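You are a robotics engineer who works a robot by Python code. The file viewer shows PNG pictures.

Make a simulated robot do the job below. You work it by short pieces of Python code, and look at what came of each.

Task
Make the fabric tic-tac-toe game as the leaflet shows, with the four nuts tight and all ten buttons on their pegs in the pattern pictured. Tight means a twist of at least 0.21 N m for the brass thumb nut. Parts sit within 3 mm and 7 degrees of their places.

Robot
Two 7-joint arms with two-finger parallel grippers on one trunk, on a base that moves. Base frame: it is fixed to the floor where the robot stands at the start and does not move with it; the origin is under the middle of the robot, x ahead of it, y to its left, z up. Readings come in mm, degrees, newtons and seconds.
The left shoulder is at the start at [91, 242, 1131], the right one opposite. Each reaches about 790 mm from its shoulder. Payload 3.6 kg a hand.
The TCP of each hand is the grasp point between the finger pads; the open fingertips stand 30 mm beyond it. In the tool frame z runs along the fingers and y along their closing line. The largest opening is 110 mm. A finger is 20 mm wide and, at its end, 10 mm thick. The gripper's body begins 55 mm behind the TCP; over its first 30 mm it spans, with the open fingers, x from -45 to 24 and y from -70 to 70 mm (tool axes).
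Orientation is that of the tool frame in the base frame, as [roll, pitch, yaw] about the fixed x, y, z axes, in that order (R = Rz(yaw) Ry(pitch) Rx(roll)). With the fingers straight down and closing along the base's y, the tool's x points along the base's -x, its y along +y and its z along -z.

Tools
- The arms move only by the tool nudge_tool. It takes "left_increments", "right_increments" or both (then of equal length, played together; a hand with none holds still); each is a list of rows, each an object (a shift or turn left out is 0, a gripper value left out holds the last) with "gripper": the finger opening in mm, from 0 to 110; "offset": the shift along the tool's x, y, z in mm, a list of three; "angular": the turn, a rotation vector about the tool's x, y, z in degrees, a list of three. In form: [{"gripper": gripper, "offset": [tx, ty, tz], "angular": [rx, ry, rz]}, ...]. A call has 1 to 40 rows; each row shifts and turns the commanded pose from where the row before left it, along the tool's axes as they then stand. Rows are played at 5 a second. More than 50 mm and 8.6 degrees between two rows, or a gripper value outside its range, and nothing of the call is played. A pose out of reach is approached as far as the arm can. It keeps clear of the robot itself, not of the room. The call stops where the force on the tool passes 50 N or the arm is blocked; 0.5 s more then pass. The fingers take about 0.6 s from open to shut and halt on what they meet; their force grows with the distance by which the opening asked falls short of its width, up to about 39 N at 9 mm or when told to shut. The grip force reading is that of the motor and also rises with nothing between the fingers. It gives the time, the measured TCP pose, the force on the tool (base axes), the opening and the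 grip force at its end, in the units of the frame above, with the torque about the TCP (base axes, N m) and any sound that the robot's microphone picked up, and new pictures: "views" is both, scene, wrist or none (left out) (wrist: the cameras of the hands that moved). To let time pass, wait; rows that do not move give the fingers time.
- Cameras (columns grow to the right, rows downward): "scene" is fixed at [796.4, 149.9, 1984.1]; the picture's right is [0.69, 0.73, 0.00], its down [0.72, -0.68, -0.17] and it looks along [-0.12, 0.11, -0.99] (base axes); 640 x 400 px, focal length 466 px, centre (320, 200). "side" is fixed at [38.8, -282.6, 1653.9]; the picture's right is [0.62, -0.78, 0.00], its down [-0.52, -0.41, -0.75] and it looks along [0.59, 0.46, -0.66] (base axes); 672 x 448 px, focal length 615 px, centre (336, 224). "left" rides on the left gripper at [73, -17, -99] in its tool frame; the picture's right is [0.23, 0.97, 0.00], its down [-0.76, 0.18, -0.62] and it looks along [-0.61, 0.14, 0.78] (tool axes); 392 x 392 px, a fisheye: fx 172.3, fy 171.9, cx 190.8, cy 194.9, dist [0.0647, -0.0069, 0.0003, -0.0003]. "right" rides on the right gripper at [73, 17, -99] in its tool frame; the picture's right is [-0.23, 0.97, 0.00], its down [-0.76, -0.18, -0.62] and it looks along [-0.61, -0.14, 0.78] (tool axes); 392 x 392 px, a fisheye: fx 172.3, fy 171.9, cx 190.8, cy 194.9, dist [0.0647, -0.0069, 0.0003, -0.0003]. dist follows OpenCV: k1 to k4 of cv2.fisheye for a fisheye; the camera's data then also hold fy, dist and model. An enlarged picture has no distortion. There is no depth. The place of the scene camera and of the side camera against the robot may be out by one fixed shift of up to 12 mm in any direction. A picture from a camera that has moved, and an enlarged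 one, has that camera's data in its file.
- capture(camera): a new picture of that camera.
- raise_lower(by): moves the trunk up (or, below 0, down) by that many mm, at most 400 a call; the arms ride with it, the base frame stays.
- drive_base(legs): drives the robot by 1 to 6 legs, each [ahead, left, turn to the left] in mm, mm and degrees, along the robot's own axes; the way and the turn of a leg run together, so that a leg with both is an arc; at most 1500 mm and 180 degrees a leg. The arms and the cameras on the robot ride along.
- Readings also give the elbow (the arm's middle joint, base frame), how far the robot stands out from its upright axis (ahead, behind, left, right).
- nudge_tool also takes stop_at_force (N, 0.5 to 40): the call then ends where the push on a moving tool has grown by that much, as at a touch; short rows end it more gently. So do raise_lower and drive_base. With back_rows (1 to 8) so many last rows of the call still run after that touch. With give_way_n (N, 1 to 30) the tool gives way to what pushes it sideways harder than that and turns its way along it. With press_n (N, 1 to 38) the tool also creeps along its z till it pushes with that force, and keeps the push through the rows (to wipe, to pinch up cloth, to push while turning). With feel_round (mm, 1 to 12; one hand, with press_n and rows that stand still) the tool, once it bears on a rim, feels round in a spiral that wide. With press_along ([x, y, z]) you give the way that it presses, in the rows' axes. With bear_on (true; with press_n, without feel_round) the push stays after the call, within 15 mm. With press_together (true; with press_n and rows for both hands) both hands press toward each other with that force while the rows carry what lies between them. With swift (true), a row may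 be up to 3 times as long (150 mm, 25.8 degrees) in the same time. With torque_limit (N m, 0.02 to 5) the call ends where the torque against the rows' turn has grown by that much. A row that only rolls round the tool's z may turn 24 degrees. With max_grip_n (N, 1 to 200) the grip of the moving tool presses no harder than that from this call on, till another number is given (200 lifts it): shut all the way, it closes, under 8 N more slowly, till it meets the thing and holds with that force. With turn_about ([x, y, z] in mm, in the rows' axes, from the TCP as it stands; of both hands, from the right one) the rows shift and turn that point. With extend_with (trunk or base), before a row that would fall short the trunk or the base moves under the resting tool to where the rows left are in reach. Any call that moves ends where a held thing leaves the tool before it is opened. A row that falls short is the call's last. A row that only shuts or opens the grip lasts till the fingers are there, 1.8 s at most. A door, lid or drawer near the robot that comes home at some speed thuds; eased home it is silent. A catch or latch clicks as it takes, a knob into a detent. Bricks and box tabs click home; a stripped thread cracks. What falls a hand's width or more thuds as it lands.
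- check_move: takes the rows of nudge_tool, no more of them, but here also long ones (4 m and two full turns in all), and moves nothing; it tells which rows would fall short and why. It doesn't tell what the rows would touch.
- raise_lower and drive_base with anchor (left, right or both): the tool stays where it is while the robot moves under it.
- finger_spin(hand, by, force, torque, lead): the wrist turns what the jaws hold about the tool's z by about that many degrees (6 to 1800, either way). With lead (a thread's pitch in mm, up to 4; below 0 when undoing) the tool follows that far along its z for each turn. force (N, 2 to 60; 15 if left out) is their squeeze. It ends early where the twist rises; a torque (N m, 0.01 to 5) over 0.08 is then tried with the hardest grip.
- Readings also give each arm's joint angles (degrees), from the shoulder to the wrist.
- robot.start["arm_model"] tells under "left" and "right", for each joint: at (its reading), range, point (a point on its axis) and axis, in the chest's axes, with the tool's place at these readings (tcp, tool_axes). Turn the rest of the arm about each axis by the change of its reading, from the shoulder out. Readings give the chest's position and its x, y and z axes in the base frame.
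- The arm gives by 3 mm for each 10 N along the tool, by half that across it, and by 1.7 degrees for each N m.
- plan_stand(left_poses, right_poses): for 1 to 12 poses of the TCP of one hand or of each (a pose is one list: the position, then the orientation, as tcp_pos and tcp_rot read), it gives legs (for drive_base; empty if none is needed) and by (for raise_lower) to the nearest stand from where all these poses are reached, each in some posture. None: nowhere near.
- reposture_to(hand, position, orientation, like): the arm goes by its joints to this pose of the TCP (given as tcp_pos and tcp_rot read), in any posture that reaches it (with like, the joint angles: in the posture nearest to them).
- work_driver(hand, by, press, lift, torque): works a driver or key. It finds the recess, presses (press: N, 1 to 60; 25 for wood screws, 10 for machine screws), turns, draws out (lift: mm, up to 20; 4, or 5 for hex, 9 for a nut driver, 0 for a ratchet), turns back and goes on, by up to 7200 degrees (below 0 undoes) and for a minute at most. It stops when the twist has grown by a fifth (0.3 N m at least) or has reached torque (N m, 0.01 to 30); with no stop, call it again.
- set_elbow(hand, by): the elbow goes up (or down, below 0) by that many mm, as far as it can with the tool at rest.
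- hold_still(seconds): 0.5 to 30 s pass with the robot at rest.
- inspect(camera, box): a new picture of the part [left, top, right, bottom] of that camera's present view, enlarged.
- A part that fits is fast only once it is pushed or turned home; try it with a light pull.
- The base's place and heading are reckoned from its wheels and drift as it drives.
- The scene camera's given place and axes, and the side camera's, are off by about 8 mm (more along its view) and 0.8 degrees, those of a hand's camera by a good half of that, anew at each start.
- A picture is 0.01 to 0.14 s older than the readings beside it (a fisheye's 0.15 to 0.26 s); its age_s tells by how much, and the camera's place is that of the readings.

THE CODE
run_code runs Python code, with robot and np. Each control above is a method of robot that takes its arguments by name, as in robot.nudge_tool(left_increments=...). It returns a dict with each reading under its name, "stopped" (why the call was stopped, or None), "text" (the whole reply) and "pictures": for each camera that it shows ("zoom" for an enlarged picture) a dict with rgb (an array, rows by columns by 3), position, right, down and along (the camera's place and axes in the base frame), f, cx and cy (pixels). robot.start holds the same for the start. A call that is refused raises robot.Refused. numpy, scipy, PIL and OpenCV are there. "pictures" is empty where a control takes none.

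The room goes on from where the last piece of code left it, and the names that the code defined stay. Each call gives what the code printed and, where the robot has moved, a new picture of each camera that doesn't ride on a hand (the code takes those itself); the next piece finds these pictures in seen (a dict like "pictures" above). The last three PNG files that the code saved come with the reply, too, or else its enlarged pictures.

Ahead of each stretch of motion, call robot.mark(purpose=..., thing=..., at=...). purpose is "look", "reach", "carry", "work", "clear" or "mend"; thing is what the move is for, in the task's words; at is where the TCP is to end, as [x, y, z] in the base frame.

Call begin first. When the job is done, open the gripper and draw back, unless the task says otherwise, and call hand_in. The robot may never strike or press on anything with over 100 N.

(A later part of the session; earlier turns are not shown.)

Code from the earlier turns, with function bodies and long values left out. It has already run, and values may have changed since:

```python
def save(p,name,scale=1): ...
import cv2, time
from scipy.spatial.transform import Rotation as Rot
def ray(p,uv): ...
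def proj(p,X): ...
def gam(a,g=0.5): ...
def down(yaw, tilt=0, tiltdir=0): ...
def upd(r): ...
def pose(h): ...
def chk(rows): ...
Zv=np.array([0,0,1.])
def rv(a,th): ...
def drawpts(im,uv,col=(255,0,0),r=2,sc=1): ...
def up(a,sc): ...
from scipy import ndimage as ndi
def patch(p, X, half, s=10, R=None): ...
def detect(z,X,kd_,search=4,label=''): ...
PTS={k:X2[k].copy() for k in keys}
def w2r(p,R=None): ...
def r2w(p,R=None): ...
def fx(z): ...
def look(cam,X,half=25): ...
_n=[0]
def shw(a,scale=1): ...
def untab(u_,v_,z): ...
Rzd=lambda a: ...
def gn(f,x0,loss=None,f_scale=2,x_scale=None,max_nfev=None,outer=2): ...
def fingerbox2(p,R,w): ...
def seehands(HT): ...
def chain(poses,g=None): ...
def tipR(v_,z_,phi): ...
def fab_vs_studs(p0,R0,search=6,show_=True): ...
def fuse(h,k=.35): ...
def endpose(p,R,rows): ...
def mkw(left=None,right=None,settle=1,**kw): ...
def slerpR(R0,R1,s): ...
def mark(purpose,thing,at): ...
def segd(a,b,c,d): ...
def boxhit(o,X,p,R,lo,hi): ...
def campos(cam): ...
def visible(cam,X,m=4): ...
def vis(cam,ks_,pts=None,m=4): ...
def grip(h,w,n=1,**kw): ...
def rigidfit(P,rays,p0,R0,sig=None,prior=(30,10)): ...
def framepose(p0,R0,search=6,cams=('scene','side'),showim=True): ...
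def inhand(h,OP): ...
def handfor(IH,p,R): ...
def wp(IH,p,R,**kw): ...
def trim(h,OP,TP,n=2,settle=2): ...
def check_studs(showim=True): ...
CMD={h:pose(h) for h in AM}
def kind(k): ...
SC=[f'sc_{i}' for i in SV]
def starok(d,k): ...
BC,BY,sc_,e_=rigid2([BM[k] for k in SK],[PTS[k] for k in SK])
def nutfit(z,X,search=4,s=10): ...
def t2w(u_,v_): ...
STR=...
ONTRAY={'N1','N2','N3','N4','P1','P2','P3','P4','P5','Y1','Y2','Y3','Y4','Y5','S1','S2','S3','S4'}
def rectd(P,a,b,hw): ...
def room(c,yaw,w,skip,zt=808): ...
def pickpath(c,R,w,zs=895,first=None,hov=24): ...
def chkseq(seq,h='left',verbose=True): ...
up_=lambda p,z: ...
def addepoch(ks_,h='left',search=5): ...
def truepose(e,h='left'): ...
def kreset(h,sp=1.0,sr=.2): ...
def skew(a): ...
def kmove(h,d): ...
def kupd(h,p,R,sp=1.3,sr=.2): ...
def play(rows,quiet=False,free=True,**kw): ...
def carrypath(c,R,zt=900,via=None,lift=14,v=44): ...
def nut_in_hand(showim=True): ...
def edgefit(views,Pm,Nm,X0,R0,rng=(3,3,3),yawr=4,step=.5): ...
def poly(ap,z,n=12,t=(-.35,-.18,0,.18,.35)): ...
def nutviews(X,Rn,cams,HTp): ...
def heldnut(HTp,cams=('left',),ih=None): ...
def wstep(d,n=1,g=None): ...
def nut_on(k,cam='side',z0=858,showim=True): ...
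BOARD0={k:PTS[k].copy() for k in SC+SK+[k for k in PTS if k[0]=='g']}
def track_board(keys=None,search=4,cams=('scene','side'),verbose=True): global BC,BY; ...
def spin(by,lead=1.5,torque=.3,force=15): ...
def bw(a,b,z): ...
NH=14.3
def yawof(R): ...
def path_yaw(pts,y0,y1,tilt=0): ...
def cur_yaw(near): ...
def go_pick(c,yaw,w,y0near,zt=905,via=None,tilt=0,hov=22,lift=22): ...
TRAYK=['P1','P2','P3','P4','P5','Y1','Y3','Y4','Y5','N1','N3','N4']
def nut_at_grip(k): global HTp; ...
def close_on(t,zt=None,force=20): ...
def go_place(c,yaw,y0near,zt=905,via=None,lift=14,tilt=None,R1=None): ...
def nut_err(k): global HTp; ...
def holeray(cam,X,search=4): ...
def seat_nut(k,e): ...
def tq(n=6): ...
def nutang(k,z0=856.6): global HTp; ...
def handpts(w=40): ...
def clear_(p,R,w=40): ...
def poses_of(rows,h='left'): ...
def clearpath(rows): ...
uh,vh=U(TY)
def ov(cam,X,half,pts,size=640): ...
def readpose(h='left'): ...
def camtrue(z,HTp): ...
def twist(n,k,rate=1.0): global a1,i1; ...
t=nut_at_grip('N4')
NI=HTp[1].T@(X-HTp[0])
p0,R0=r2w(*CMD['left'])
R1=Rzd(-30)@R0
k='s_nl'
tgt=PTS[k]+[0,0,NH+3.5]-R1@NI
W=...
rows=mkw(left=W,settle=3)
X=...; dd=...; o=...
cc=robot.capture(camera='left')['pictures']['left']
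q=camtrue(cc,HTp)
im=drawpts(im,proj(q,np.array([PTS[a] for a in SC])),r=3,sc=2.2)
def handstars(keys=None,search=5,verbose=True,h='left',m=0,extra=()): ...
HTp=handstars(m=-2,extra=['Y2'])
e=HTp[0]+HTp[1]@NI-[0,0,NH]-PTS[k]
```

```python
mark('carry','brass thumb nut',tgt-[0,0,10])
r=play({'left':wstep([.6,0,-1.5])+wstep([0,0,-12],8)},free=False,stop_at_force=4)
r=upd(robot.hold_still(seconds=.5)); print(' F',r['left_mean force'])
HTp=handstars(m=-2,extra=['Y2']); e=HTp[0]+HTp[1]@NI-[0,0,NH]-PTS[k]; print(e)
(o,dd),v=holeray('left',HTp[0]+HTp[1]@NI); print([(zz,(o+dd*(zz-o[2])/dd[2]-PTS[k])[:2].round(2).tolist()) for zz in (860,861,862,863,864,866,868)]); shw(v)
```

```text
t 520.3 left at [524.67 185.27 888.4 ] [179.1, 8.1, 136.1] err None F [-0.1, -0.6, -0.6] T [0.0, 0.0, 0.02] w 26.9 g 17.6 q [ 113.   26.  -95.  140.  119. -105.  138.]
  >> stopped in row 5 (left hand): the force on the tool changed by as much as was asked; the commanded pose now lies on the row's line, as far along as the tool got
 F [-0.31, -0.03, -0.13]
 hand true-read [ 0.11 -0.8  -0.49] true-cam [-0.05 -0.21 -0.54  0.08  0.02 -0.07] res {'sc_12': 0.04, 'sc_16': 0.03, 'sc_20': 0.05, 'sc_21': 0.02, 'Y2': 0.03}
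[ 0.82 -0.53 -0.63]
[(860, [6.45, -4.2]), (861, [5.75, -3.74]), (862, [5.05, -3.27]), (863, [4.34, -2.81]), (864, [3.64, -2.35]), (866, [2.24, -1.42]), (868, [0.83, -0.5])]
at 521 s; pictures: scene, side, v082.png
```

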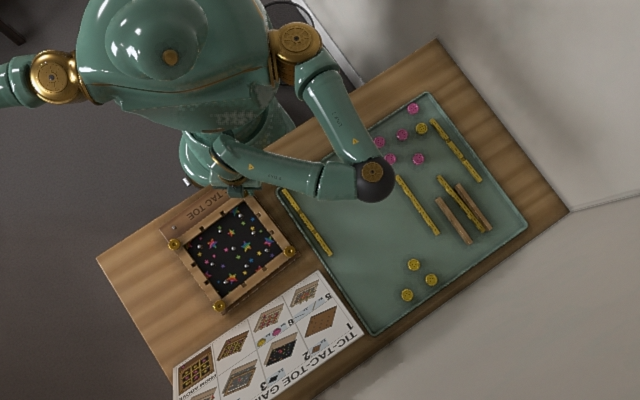

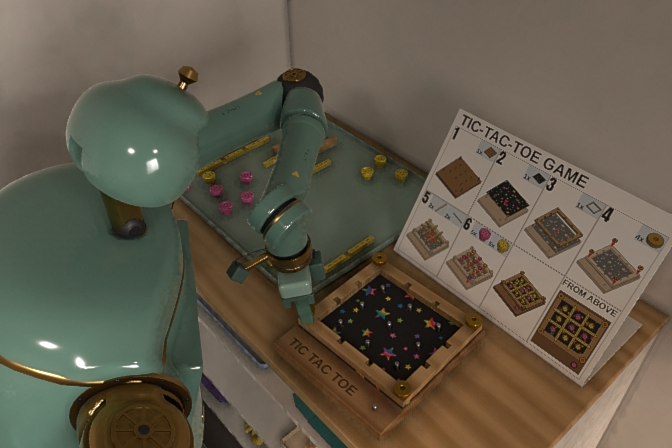

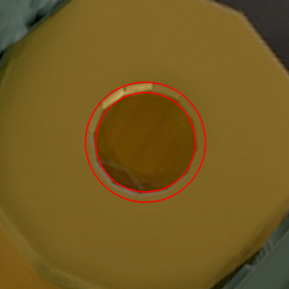

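```python
r=play({'left':wstep([-.85,.55,0.],1)+[{}]+wstep([0,0,-10.5],7)},free=False,stop_at_force=4)
r=upd(robot.hold_still(seconds=.5)); print(' F',r['left_mean force'])
HTp=handstars(m=-2,extra=['Y2']); e=HTp[0]+HTp[1]@NI-[0,0,NH]-PTS[k]; print(e)
(o,dd),v=holeray('left',HTp[0]+HTp[1]@NI); print([(zz,(o+dd*(zz-o[2])/dd[2]-PTS[k])[:2].round(2).tolist()) for zz in (860,861,862,863,864,866,868)]); shw(v)
```

```text
t 522.9 left at [524.37 185.18 880.7 ] [179.1, 8.0, 136.1] err None F [-0.4, 1.0, -2.0] T [0.04, 0.02, -0.02] w 26.9 g 17.6 q [ 112.   26.  -96.  140.  118. -105.  139.]
  >> stopped in row 8 (left hand): the force on the tool changed by as much as was asked; the commanded pose now lies on the row's line, as far along as the tool got
 F [-1.07, 1.79, -1.98]
 hand true-read [-0.42 -0.18  0.89] true-cam [-1.08 -0.89 -0.31  0.14 -0.01 -0.1 ] res {'sc_12': 0.03, 'sc_16': 0.04, 'Y2': 0.03}
[-0.22  0.35 -6.57]
[(860, [1.16, -0.49]), (861, [0.46, -0.03]), (862, [-0.24, 0.43]), (863, [-0.94, 0.89]), (864, [-1.64, 1.35]), (866, [-3.04, 2.27]), (868, [-4.44, 3.19])]
at 523 s; pictures: scene, side, v083.png
```

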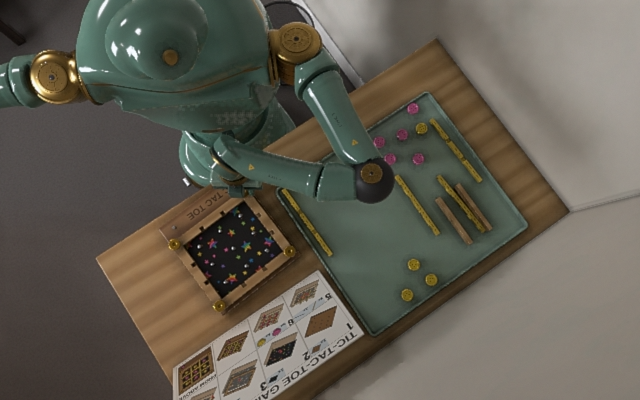

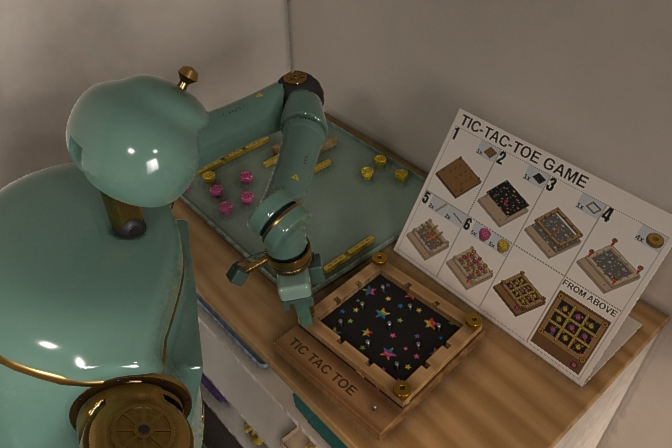

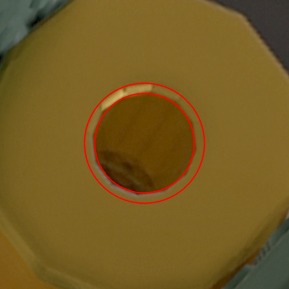

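```python
kupd('left',*w2r(*HTp),sp=.7)
tgt=up_(PTS[k],878.2); mark('work','brass thumb nut',tgt)
r=grip('left',37,max_grip_n=200)
R_=down(-45); r=play(mkw(left=[dict(p=tgt+.6*R_[:,1],R=R_,v=4)],settle=2))
HTp=handstars(m=-2,extra=['Y2']); e=HTp[0]-.6*R_[:,1]-tgt; print('axis-stud',e)
if np.linalg.norm(e[:2])>.9: r=play({'left':wstep([-e[0],-e[1],0],1)},free=False)
r=spin(1800,lead=1.25,torque=.36); print(r['text'].split('\n')[-4:])
track_board(); HTp=handstars(m=-2); print('hand-stud',HTp[0]-PTS[k])
a=nut_on(k,'left',showim=False); b=nut_on(k,'side',showim=False); shw(np.hstack([a[2],b[2]]))
```

```text
t 524.1 left at [524.56 184.67 881.  ] [179.1, 8.0, 136.2] err [ 0.54 -0.34 -0.43] F [-0.52, 0.77, -0.94] T [0.0, -0.02, 0.04] w 36.9 g 0.0 q [ 112.   26.  -96.  140.  118. -105.  139.]
t 525.6 left at [527.99 180.91 877.5 ] [180.0, -0.3, 136.3] err [ 0.31 -0.21 -0.7 ] F [-0.4, -0.09, 0.32] T [0.0, -0.04, 0.01] w 36.9 g 0.0 q [ 110.   28.  -94.  134.  124. -103.  130.]
 hand true-read [0.41 0.08 0.79] true-cam [ 0.17  0.47  0.67  0.09 -0.02 -0.07] res {'sc_12': 0.02, 'sc_16': 0.02, 'sc_17': 0.01, 'Y2': 0.03}
axis-stud [ 0.72 -0.13  0.09]
t 585.1 stopped: None
left [534.0, 193.4, 876.5] [-179.9, 0.0, -174.6] F [0.6, -0.4, -0.3] [0.26, 0.24, -0.44] T [-0.03, 0.02, 0.01] w 42.5 g 0.2 
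   q [97.7, 29.0, -82.8, 134.5, 128.1, -120.0, -172.7] elbow [737.5, 395.3, 1031.8]
  >> stops so far: 1 | fingers rolled: 1210.0 | strokes: 7
['chest axes: [[0.7789, -0.567, -0.2682], [0.5886, 0.8085, 0.0001], [0.2167, -0.158, 0.9634]]', 'stops so far: 1', 'fingers rolled: 1210.0', 'strokes: 7']
 board [611.35  69.88] -6.92 moved [3.64 6.7 ] -0.74 n 31 res 0.03
 hand true-read [-1.72  0.56 -0.03] true-cam [-0.54 -0.69  0.7  -0.03  0.01 -0.02] res {'sc_7': 0.02, 'sc_9': 0.03, 'sc_11': 0.02, 'sc_13': 0.03, 'sc_14': 0.02, 'sc_20': 0.02}
hand-stud [-0.44  0.75 22.39]
left s_nl nut top z 857.55 turn 12.0
side s_nl nut top z 857.6 turn 10.5
at 585 s; pictures: scene, side, v084.png
```

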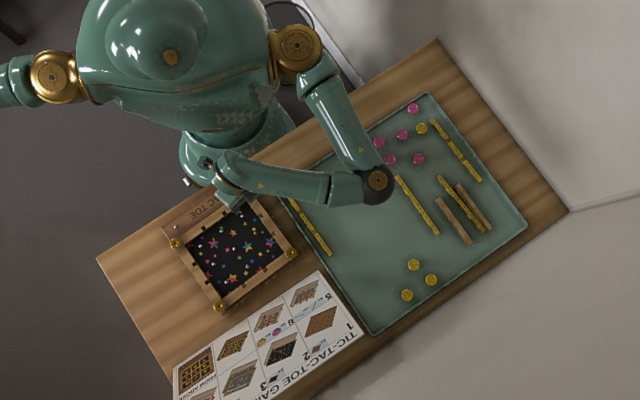

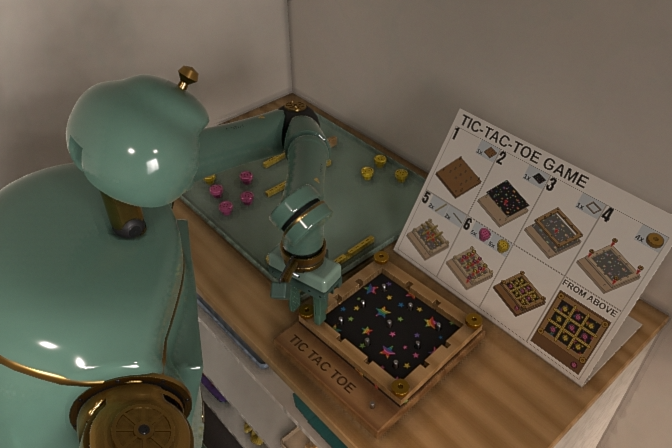

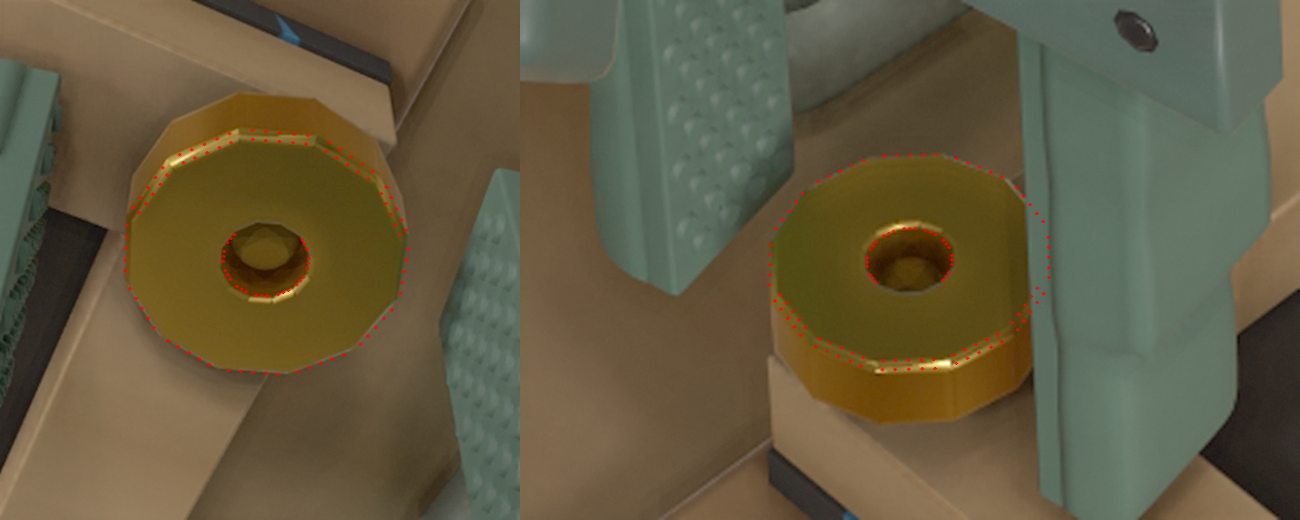

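```python
r=spin(400,lead=1.0,torque=.36); print(r['text'].split('\n')[-4:])
track_board(); HTp=handstars(m=-2); print('hand-stud',HTp[0]-PTS[k])
a=nut_on(k,'left',showim=False); b=nut_on(k,'side',showim=False); a1,i1=nutang(k); print(a1,yawof(HTp[1]),yawof(HTp[1])%30); shw(np.hstack([a[2],b[2]]))
```

```text
t 620.5 stopped: None
left [535.0, 195.4, 877.8] [179.5, 0.3, -34.9] F [-0.5, -0.5, -0.2] [-0.19, 0.15, 0.11] T [-0.03, 0.02, -0.01] w 39.8 g 0.1 
   q [115.4, 29.5, -99.0, 134.7, 122.6, -96.7, -45.2] elbow [734.6, 400.8, 1109.0]
  >> stops so far: 1 | fingers rolled: 400.0 | strokes: 4
['chest axes: [[0.7785, -0.5667, -0.2696], [0.5885, 0.8085, 0.0001], [0.2179, -0.1588, 0.963]]', 'stops so far: 1', 'fingers rolled: 400.0', 'strokes: 4']
 board [612.17  70.54] -7.35 moved [4.46 7.36] -1.18 n 28 res 0.03
 hand true-read [-1.08 -1.99 -0.07] true-cam [-1.35 -1.19 -0.01 -0.    0.    0.02] res {'sc_10': 0.02, 'sc_12': 0.03, 'sc_16': 0.04, 'sc_17': 0.04, 'sc_20': 0.02, 'sc_21': 0.0}
hand-stud [-0.45 -1.07 23.64]
left s_nl nut top z 856.4 turn 16.5
side s_nl nut top z 856.45 turn 5.0
17.25 144.05261247649594 24.052612476495938
at 621 s; pictures: scene, side, v085.png
```

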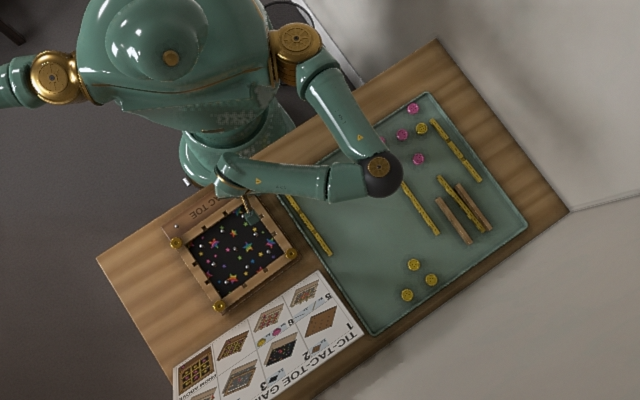

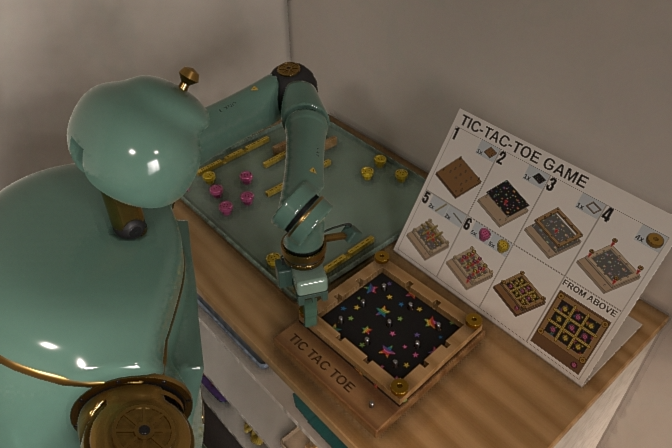

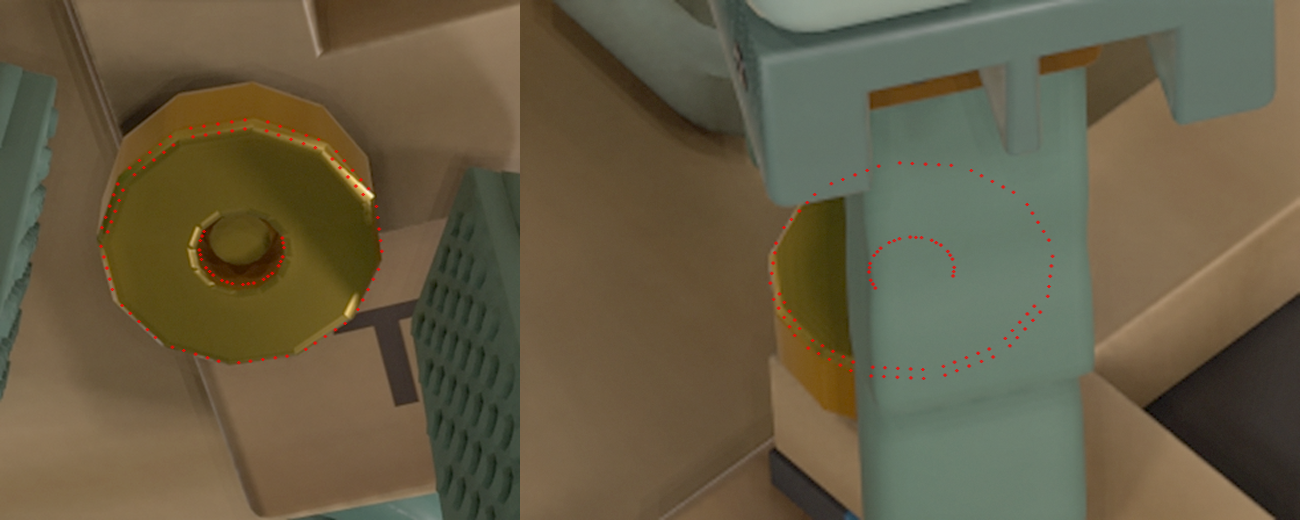

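```python
mark('work','brass thumb nut',up_(PTS[k],875.5))
e=HTp[0]-.6*HTp[1][:,1]-up_(PTS[k],875.5); print(e)
r=play({'left':wstep(-e,1)+[{'gripper':0.}]},free=False,max_grip_n=200)
twist(25,k,1.2)
```

```text
[-0.09 -0.58  2.23]
t 621.2 left at [534.59 186.09 875.7 ] [179.5, 0.3, -34.9] err [-0.38 -0.88  0.13] F [-1.4, -1.4, 1.9] T [-0.03, -0.05, -0.02] w 26.6 g 39.1 q [115.  30. -99. 135. 122. -97. -45.]
t 626.5 left at [534.79 186.28 875.3 ] [179.6, 0.1, -63.6] err [-0.18 -0.68 -0.27] F [1.1, 3.2, 1.8] T [0.11, -0.05, 0.64] w 25.2 g 38.9 q [ 111.   30.  -95.  135.  124. -102.  -71.]
 Tz [0.55 0.29] mean [ 0.07 -0.01  0.42] F [0.9, 3.33, 1.36] [179.7, 0.2, -64.0] 25.2
 board [612.17  70.55] -7.36 moved [4.46 7.36] -1.18 n 31 res 0.03
nut 17.25 7.0 board -0.01 hand yaw mod 30 24.9
at 627 s; pictures: scene, side, v086.png
```

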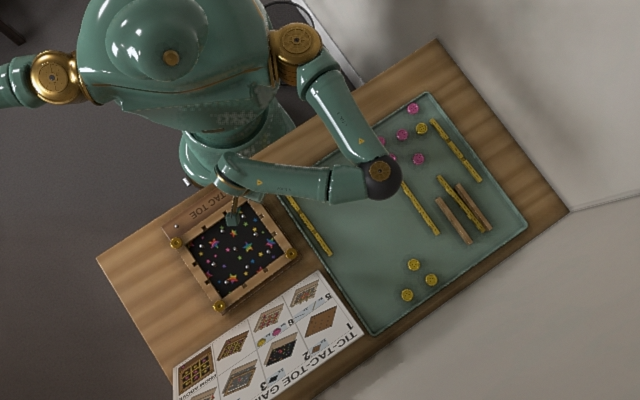

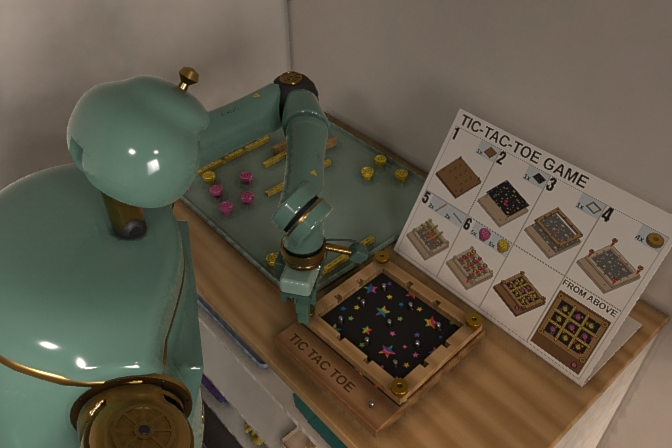

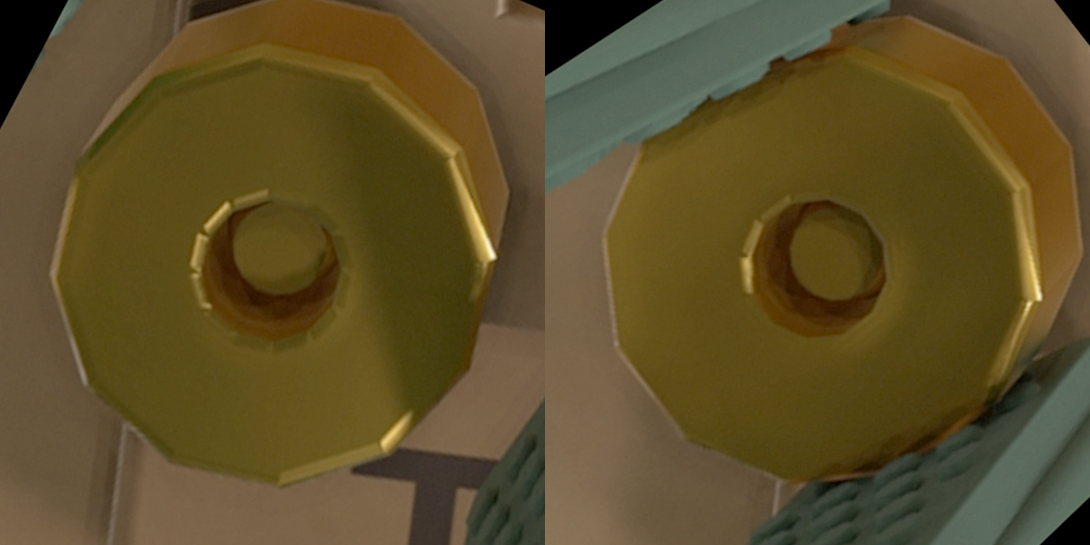

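```python
def getq(cam,X,half):
    z=look(cam,X,half); return camtrue(z,HTp) if cam=='left' else fx(z)
def ortho(cam,X,R,ar,br,s=6,tile_=None):
    """picture up = R[:,0] from ar[1] down to ar[0]; left = R[:,1] from br[1] to br[0]"""
    tile_=tile_ or (40 if cam=='left' else 80)
    a=ar[1]-np.arange(int((ar[1]-ar[0])*s)+1)/s; b=br[1]-np.arange(int((br[1]-br[0])*s)+1)/s; out=np.zeros((len(a),len(b),3),np.uint8); n=int(tile_*s)
    for i in range(0,len(a),n):
        for j in range(0,len(b),n):
            A,B=np.meshgrid(a[i:i+n],b[j:j+n],indexing='ij')
            if A.shape[0]<3 or A.shape[1]<3: continue
            W=X+A[...,None]*R[:,0]+B[...,None]*R[:,1]; C=W.reshape(-1,3).mean(0)
            if cam=='left':
                qq=campos('left'); d=C-qq['position']
                if d@qq['along']/np.linalg.norm(d)<np.cos(np.radians(60)): continue
            try: q=getq(cam,C,tile_*.72)
            except Exception as ex: continue
            uv=proj(q,W.reshape(-1,3)).reshape(*A.shape,2).astype(np.float32)
            out[i:i+n,j:j+n]=cv2.remap(q['rgb'],uv[...,0]-.5,uv[...,1]-.5,cv2.INTER_CUBIC)
    return out
def opix(ab,ar,br,s): ab=np.atleast_2d(ab); return np.c_[(br[1]-ab[:,1])*s+.5,(ar[1]-ab[:,0])*s+.5]
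def jshow(im,name=None,q=92):
    _n[0]+=1; save(im,f'v{_n[0]:03d}.png',1)
HTp=handstars(m=-1)
ar,br=(-110,110),(-120,120)
O={c:ortho(c,bw(0,0,842.4),Rzd(BY),ar,br,4) for c in('side','scene')}
shw(gam(O['side'],.6)); shw(gam(O['scene'],.6))
```

```text
hand true-read [-1.43 -0.49  1.  ] true-cam [-0.54 -0.75  0.35 -0.01 -0.01  0.01] res {'sc_10': 0.03, 'sc_12': 0.03, 'sc_16': 0.02, 'sc_17': 0.02, 'sc_20': 0.0}
at 627 s; pictures: v087.png, v088.png
```

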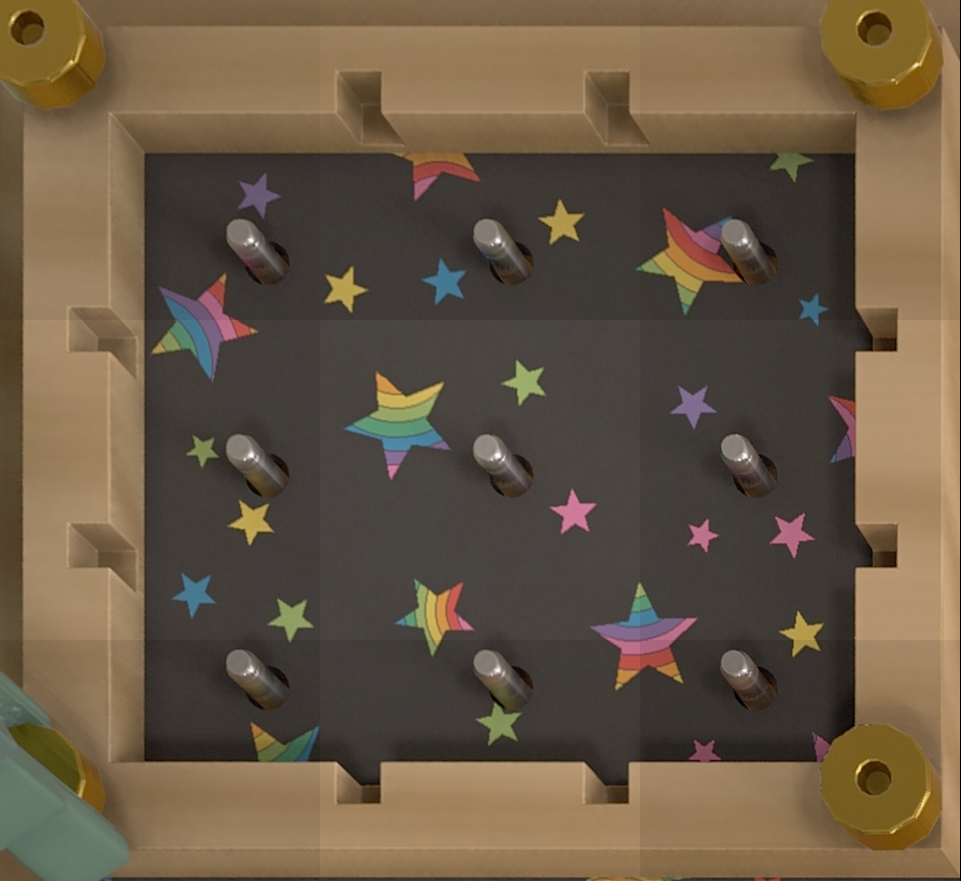

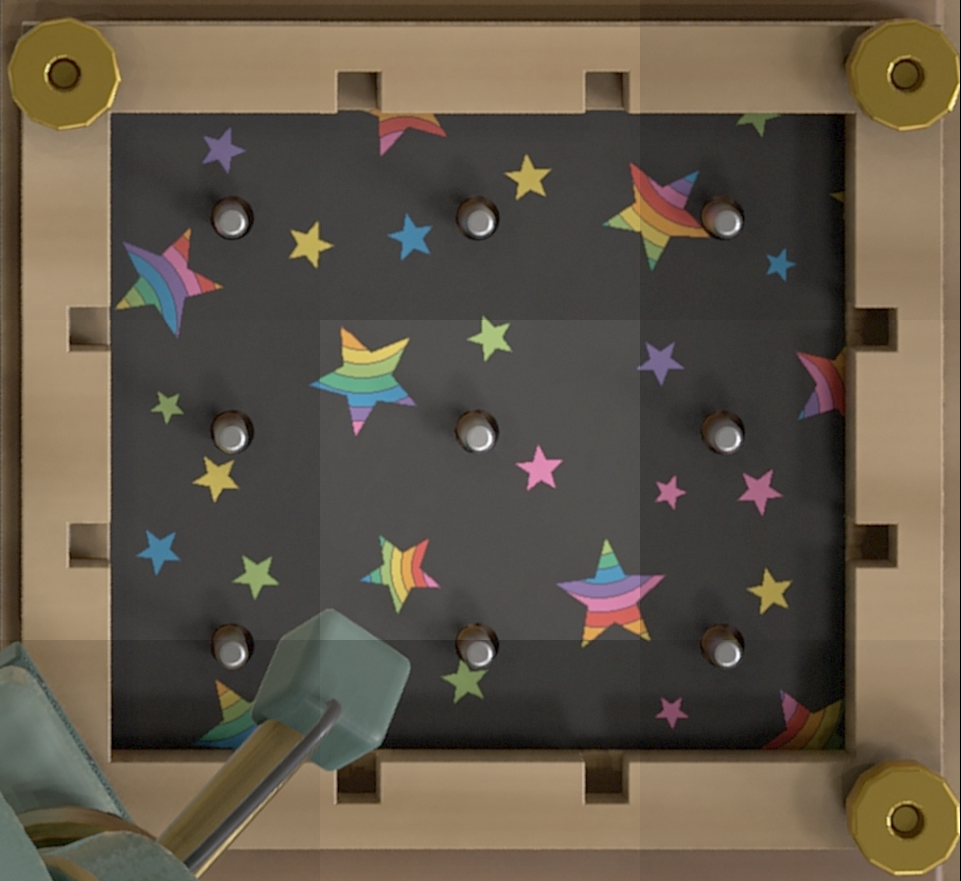

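```python
def stripframe(k):
    a,b=STR[k]; e=(b-a)/np.linalg.norm(b-a); return np.r_[(a+b)/2,815.5],Rzd(np.degrees(np.arctan2(e[1],e[0])))
ims=[]
for k_ in('S1','S2','S3','S4'):
    X_,R_=stripframe(k_); Rv=np.c_[R_[:,1],-R_[:,0],Zv]
    for c_ in('scene','side'):
        im=gam(ortho(c_,X_,Rv,(-13,13),(-112,112),6),.6).copy(); cv2.putText(im,k_+c_,(2,12),0,.45,(0,255,255),1); ims.append(im)
shw(np.vstack(ims))
```

```text
at 627 s; pictures: v089.png
```

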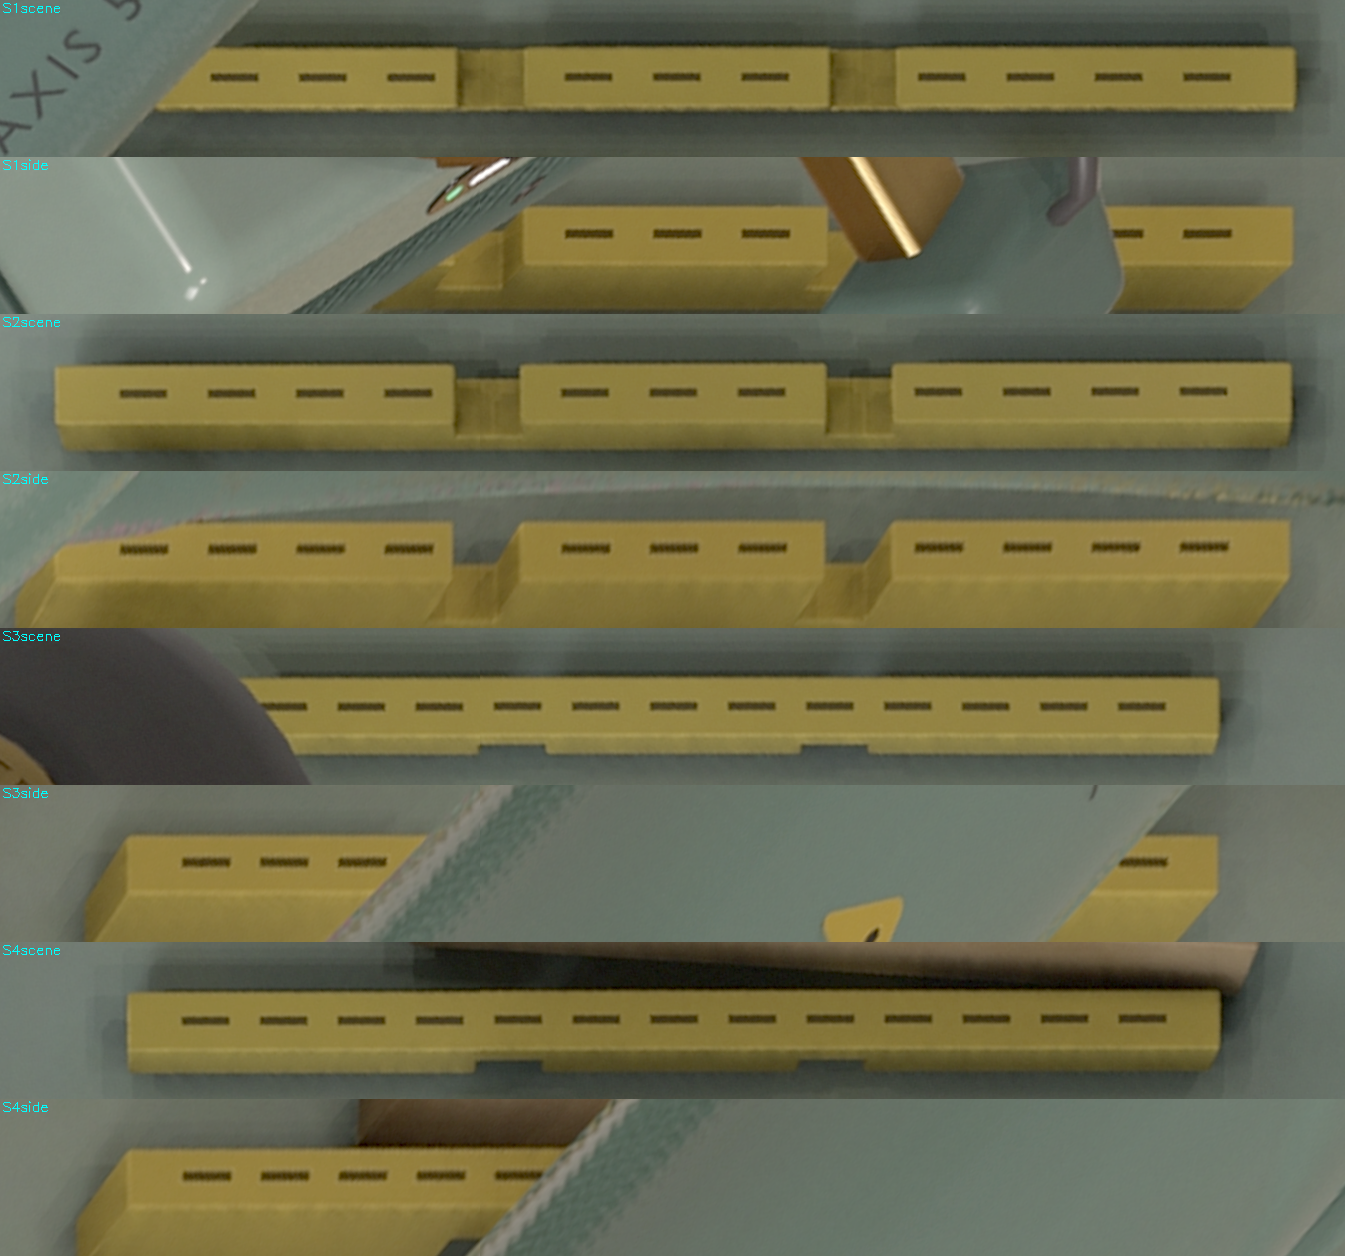

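```python
def edgepos(prof,s,c,rng=1.3):
    g=np.linalg.norm(np.gradient(ndi.gaussian_filter1d(np.log(prof+10),1.2,axis=0),axis=0),axis=1); i0=int(round(c)); w=int(rng*s); i=i0-w+np.argmax(g[i0-w:i0+w+1])
    d=(g[i-1]-g[i+1])/(2*(g[i-1]-2*g[i]+g[i+1])); return i+np.clip(d,-1,1),g[i]
FO=np.array([.9,-.6])
NOT={'Ln':(-27,103.5,90),'Lf':(27,103.5,90),'Rn':(-27,-103.5,-90),'Rf':(27,-103.5,-90),'Fl':(91.5,31,0),'Fr':(91.5,-31,0),'Nl':(-91.5,31,180),'Nr':(-91.5,-31,180)}
def notchfit(cam,n,z=842.4):
    a,b,d=NOT[n]; X=bw(a+FO[0],b+FO[1],z); R=Rzd(BY+d); s=12; half=12
    im=patch(getq(cam,X,20),X,half,s,R).astype(float); c=half*s
    pr=im[c+2*s:c+8*s].mean(0); l,gl=edgepos(pr,s,c-5.5*s); r_,gr=edgepos(pr,s,c+5.5*s)
    pe=im[:,c-3*s:c+3*s].mean(1); e_,ge=edgepos(pe,s,c)
    return (c-(l+r_)/2)/s,(r_-l)/s,(c-e_)/s,gam(im.astype(np.uint8),.6)
ims=[]
for cam in('scene','side'):
    row=[]
    for n in NOT:
        lat,wd,en,im=notchfit(cam,n); R=Rzd(NOT[n][2]); d=R[:,1]*lat+R[:,0]*en; print(cam,n,'width %.2f'%wd,'da db',d[:2].round(2)); row.append(cv2.resize(im,(220,220)))
    ims.append(np.hstack(row))
shw(np.vstack(ims))
```

```text
scene Ln width 11.09 da db [-0.19  0.  ]
scene Lf width 9.55 da db [ 0.61 -0.01]
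scene Rn width 10.94 da db [-0.29 -0.13]
scene Rf width 10.93 da db [-0.26 -0.13]
scene Fl width 9.97 da db [-0.16  0.5 ]
scene Fr width 11.12 da db [-0.18 -0.09]
scene Nl width 9.89 da db [-0.32  0.5 ]
scene Nr width 10.97 da db [-0.32 -0.08]
side Ln width 10.84 da db [-0.3  -0.18]
side Lf width 10.88 da db [-0.27 -0.19]
side Rn width 10.79 da db [-0.32 -0.05]
side Rf width 10.73 da db [-0.32 -0.07]
side Fl width 10.79 da db [-0.38 -0.12]
side Fr width 10.86 da db [-0.41 -0.15]
side Nl width 10.78 da db [-0.23 -0.04]
side Nr width 10.77 da db [-0.26 -0.07]
at 627 s; pictures: v090.png
```

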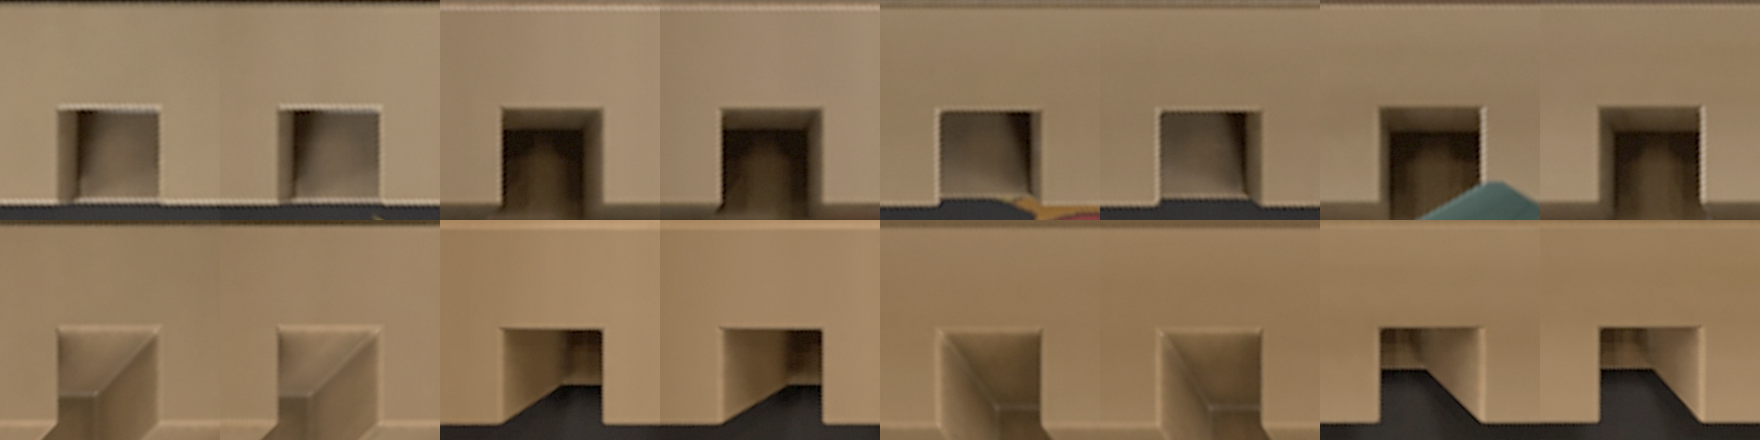

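```python
FO=np.array([.61,-.70])
DASH={k_:14.72*np.array([-6,-5,-4,-3,-1,0,1,3,4,5,6]) for k_ in('S1','S2')}; DASH.update({k_:13.01*np.arange(-6,7) for k_ in('S3','S4')})
def dashray(cam,X,R,q=None,sl=3.2,sa=4.5):
    q=q or getq(cam,X,16); s=10; half=11; im=patch(q,X,half,s,R).astype(float); c=half*s
    g=ndi.gaussian_filter(im[...,:2].mean(2),.8); yel=(im[...,0]+im[...,1])/2/(im[...,2]+5)>1.55
    sub=np.s_[c-int(8*s):c+int(8*s),c-int(6*s):c+int(6*s)]
    if yel[sub].mean()<.3: return None
    bg=ndi.grey_closing(g,size=(3,31)); dk=(bg-g)/(bg+1); lab,n=ndi.label(dk>.22); I,J=np.indices(g.shape); best=None
    for l in range(1,n+1):
        m=lab==l; L=(I[m].max()-I[m].min()+1)/s; Wd=(J[m].max()-J[m].min()+1)/s
        if not(7.2<L<9.3 and Wd<2.8): continue
        mm=ndi.binary_dilation(m,iterations=3); w=np.clip(dk*mm-.04,0,None); ci=(I*w).sum()/w.sum(); cj=(J*w).sum()/w.sum()
        ring=ndi.binary_dilation(m,iterations=12)&~ndi.binary_dilation(m,iterations=6)
        if yel[ring].mean()<.93 or abs(ci-c)>sa*s or abs(cj-c)>sl*s: continue
        if best is None or abs(ci-c)+abs(cj-c)<best[0]: best=(abs(ci-c)+abs(cj-c),ci,cj)
    if best is None: return None
    W=X+R[:,0]*(half-best[1]/s)+R[:,1]*(half-best[2]/s); return ray(q,proj(q,W)[0])
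def stripfit(k,X,R,cams=('left','scene','side'),sz=1.0,spitch=.5,sxy=3.,verbose=True):
    obs=[]
    for cam in cams:
        for o_ in DASH[k]:
            P=X+R[:,0]*o_
            if cam=='left':
                qq=campos('left'); d=P-qq['position']
                if d@qq['along']/np.linalg.norm(d)<np.cos(np.radians(60)) or not visible(cam,P,-3) and d@qq['along']/np.linalg.norm(d)>np.cos(np.radians(56)): continue
            elif not visible(cam,P,-12): continue
            rr=dashray(cam,P,R)
            if rr is not None: obs.append((cam,o_,rr))
    def P_(x): return X+x[:3],Rzd(x[3])@R@rv(np.array([0,1.,0]),np.radians(x[4]))
    def f(x):
        X1,R1=P_(x)
        return np.r_[np.concatenate([np.cross(X1+R1[:,0]*o_-o,d)/(.07 if cam=='left' else .13) for cam,o_,(o,d) in obs]+[np.zeros(0)]),x[:2]/sxy,x[2]/sz,x[3]/2,x[4]/spitch]
    s=gn(f,np.zeros(5),loss='soft_l1'); X1,R1=P_(s.x)
    if verbose:
        for cam in cams:
            e=[(int(round(o_)),round(float(np.linalg.norm(np.cross(X1+R1[:,0]*o_-o,d))),2)) for c_,o_,(o,d) in obs if c_==cam]
            if e: print('  ',cam,e)
        print(' ',k,'moved',s.x.round(2),'->',X1.round(2),'yaw',round(np.degrees(np.arctan2(R1[1,0],R1[0,0])),2),'pitch',round(np.degrees(np.arcsin(R1[2,0])),2))
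    return X1,R1
SP={}
for k_ in('S1','S2','S3','S4'): SP[k_]=stripfit(k_,*stripframe(k_),cams=('scene','side'),sz=.3,spitch=.05)
X_,R_=SP['S1']; Rv=np.c_[R_[:,1],-R_[:,0],Zv]
ims=[]
for zz in(804.6,812.5):
    ims.append(np.hstack([gam(ortho(c_,up_(X_,zz),Rv,(-36,10),(-30,30),10),.6) for c_ in('scene','side')]))
shw(np.vstack(ims))
```

```text
scene [(-74, 0.04), (-59, 0.03), (-44, 0.01), (-15, 0.01), (0, 0.0), (15, 0.0), (44, 0.02), (59, 0.0), (74, 0.03), (88, 0.04)]
  S1 moved [ 0.74  0.13  0.05 -0.01  0.  ] -> [683.52 245.11 815.55] yaw -7.77 pitch -0.0
   scene [(-88, 0.02), (-74, 0.02), (-59, 0.01), (-44, 0.01), (-15, 0.01), (0, 0.01), (15, 0.01), (44, 0.0), (59, 0.01), (74, 0.02), (88, 0.02)]
  S2 moved [ 0.11 -0.08  0.03  0.13  0.  ] -> [813.73 656.12 815.53] yaw -7.63 pitch -0.0
   scene [(-52, 0.0), (-39, 0.01), (-26, 0.01), (-13, 0.0), (0, 0.01), (13, 0.02), (26, 0.0), (39, 0.0), (52, 0.01), (65, 0.03), (78, 0.02)]
   side [(-78, 0.03), (-65, 0.02)]
  S3 moved [ 0.2  -0.06  0.15 -0.01  0.01] -> [845.27 479.25 815.65] yaw -9.72 pitch -0.01
   scene [(-78, 0.03), (-65, 0.04), (-52, 0.03), (-39, 0.0), (-26, 0.03), (-13, 0.0), (0, 0.01), (13, 0.01), (26, 0.02), (39, 0.01), (52, 0.04), (65, 0.05), (78, 0.04)]
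   side [(-78, 0.04), (-65, 0.03)]
  S4 moved [0.27 0.07 0.17 0.11 0.01] -> [920.2  562.94 815.67] yaw -5.95 pitch -0.01
at 627 s; pictures: v091.png
```

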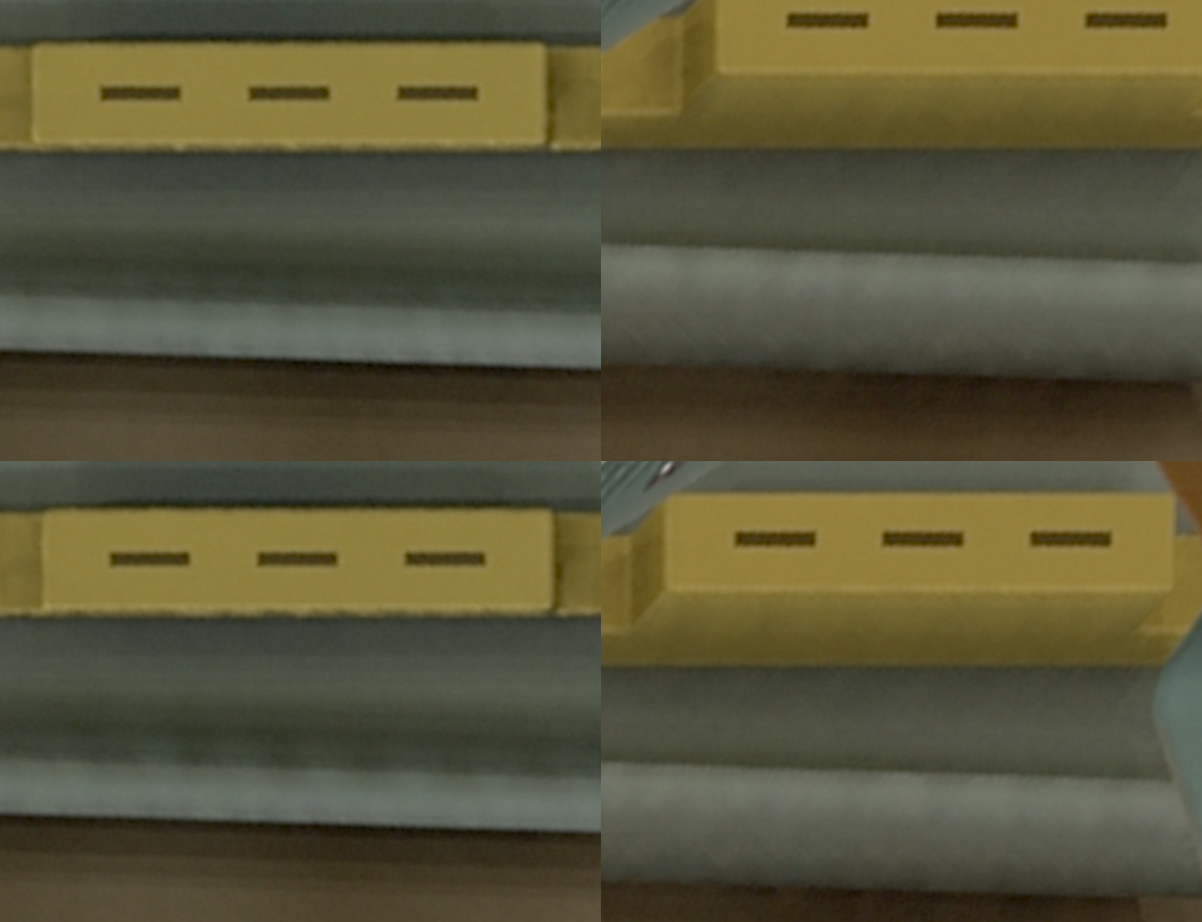

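```python
p0,R0=r2w(*CMD['left']); mark('clear','brass thumb nut',p0+[0,0,20])
r=grip('left',38)
k='S1'; X_,R_=SP[k]; ys=np.degrees(np.arctan2(R_[1,0],R_[0,0])); Rg=down(ys-180)
c=up_(X_,838)+.6*Rg[:,1]+.8*R_[:,1]; y0=cur_yaw(-245)
W=path_yaw([dict(p=p0+[0,0,19],f=0.03,v=14,r=0),dict(p=up_(p0,903),f=.1,r=16),dict(p=up_(c,893)-20*uh,f=.95,g=17,r=35),dict(p=up_(c,853),f=1,v=14,r=0)],y0,ys-180)
rows=mkw(left=W,settle=3); clearpath(rows)
mark('reach','long strip',c)
if chk(rows):
    r=play(rows); HTp=handstars(m=-1,extra=['Y2'] if visible('left',PTS['Y2'],0) else [])
    print(HTp[0]-c,yawof(HTp[1])-ys)
    X1,R1=stripfit(k,*SP[k],sz=.3,spitch=.05)
    cc=robot.capture(camera='left')['pictures']['left']; shw(cv2.resize(gam(cc['rgb'],.6),(700,700)))
```

```text
t 628.0 left at [534.67 184.99 876.4 ] [179.9, 0.1, -64.7] err [-0.28 -1.98  0.83] F [0.26, 1.26, 0.67] T [0.01, -0.02, 0.02] w 38.1 g 0.1 q [ 111.   30.  -95.  134.  124. -102.  -72.]
 clearance wall/leaflet/left wall [260.  82. 508.] at rows [14 14 14] of 17
17 rows: every row is in reach
t 631.5 left at [684.63 246.62 853.1 ] [179.9, 0.1, -6.7] err [1.06 1.33 0.1 ] F [0.28, -0.06, -0.36] T [0.01, -0.02, 0.0] w 17.2 g 0.1 q [ 113.   56. -103.  126.  119.  -98.  -50.]
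 hand true-read [-0.56 -0.62  0.25] true-cam [-0.38 -0.61 -0.21  0.04 -0.01  0.03] res {'sc_3': 0.03, 'sc_5': 0.03, 'sc_7': 0.04, 'sc_8': 0.06, 'sc_9': 0.09, 'sc_12': 0.03, 'sc_13': 0.02, 'sc_14': 0.04}
[ 0.53  0.69 15.35] 180.0474424184839
   left [(-59, 0.09), (-44, 0.08), (-15, 0.07), (0, 0.08), (15, 0.12), (44, 0.03), (59, 0.09), (74, 0.07), (88, 0.09)]
   scene [(-88, 0.05), (44, 0.09), (59, 0.08), (74, 0.1), (88, 0.12)]
   side [(-88, 0.12), (-74, 0.12), (-59, 0.12), (-44, 0.12), (-15, 0.12), (44, 0.12), (59, 0.12), (74, 0.13), (88, 0.13)]
  S1 moved [-0.01  0.06  0.15  0.01  0.02] -> [683.51 245.18 815.7 ] yaw -7.76 pitch -0.02
at 632 s; pictures: scene, side, v092.png
```

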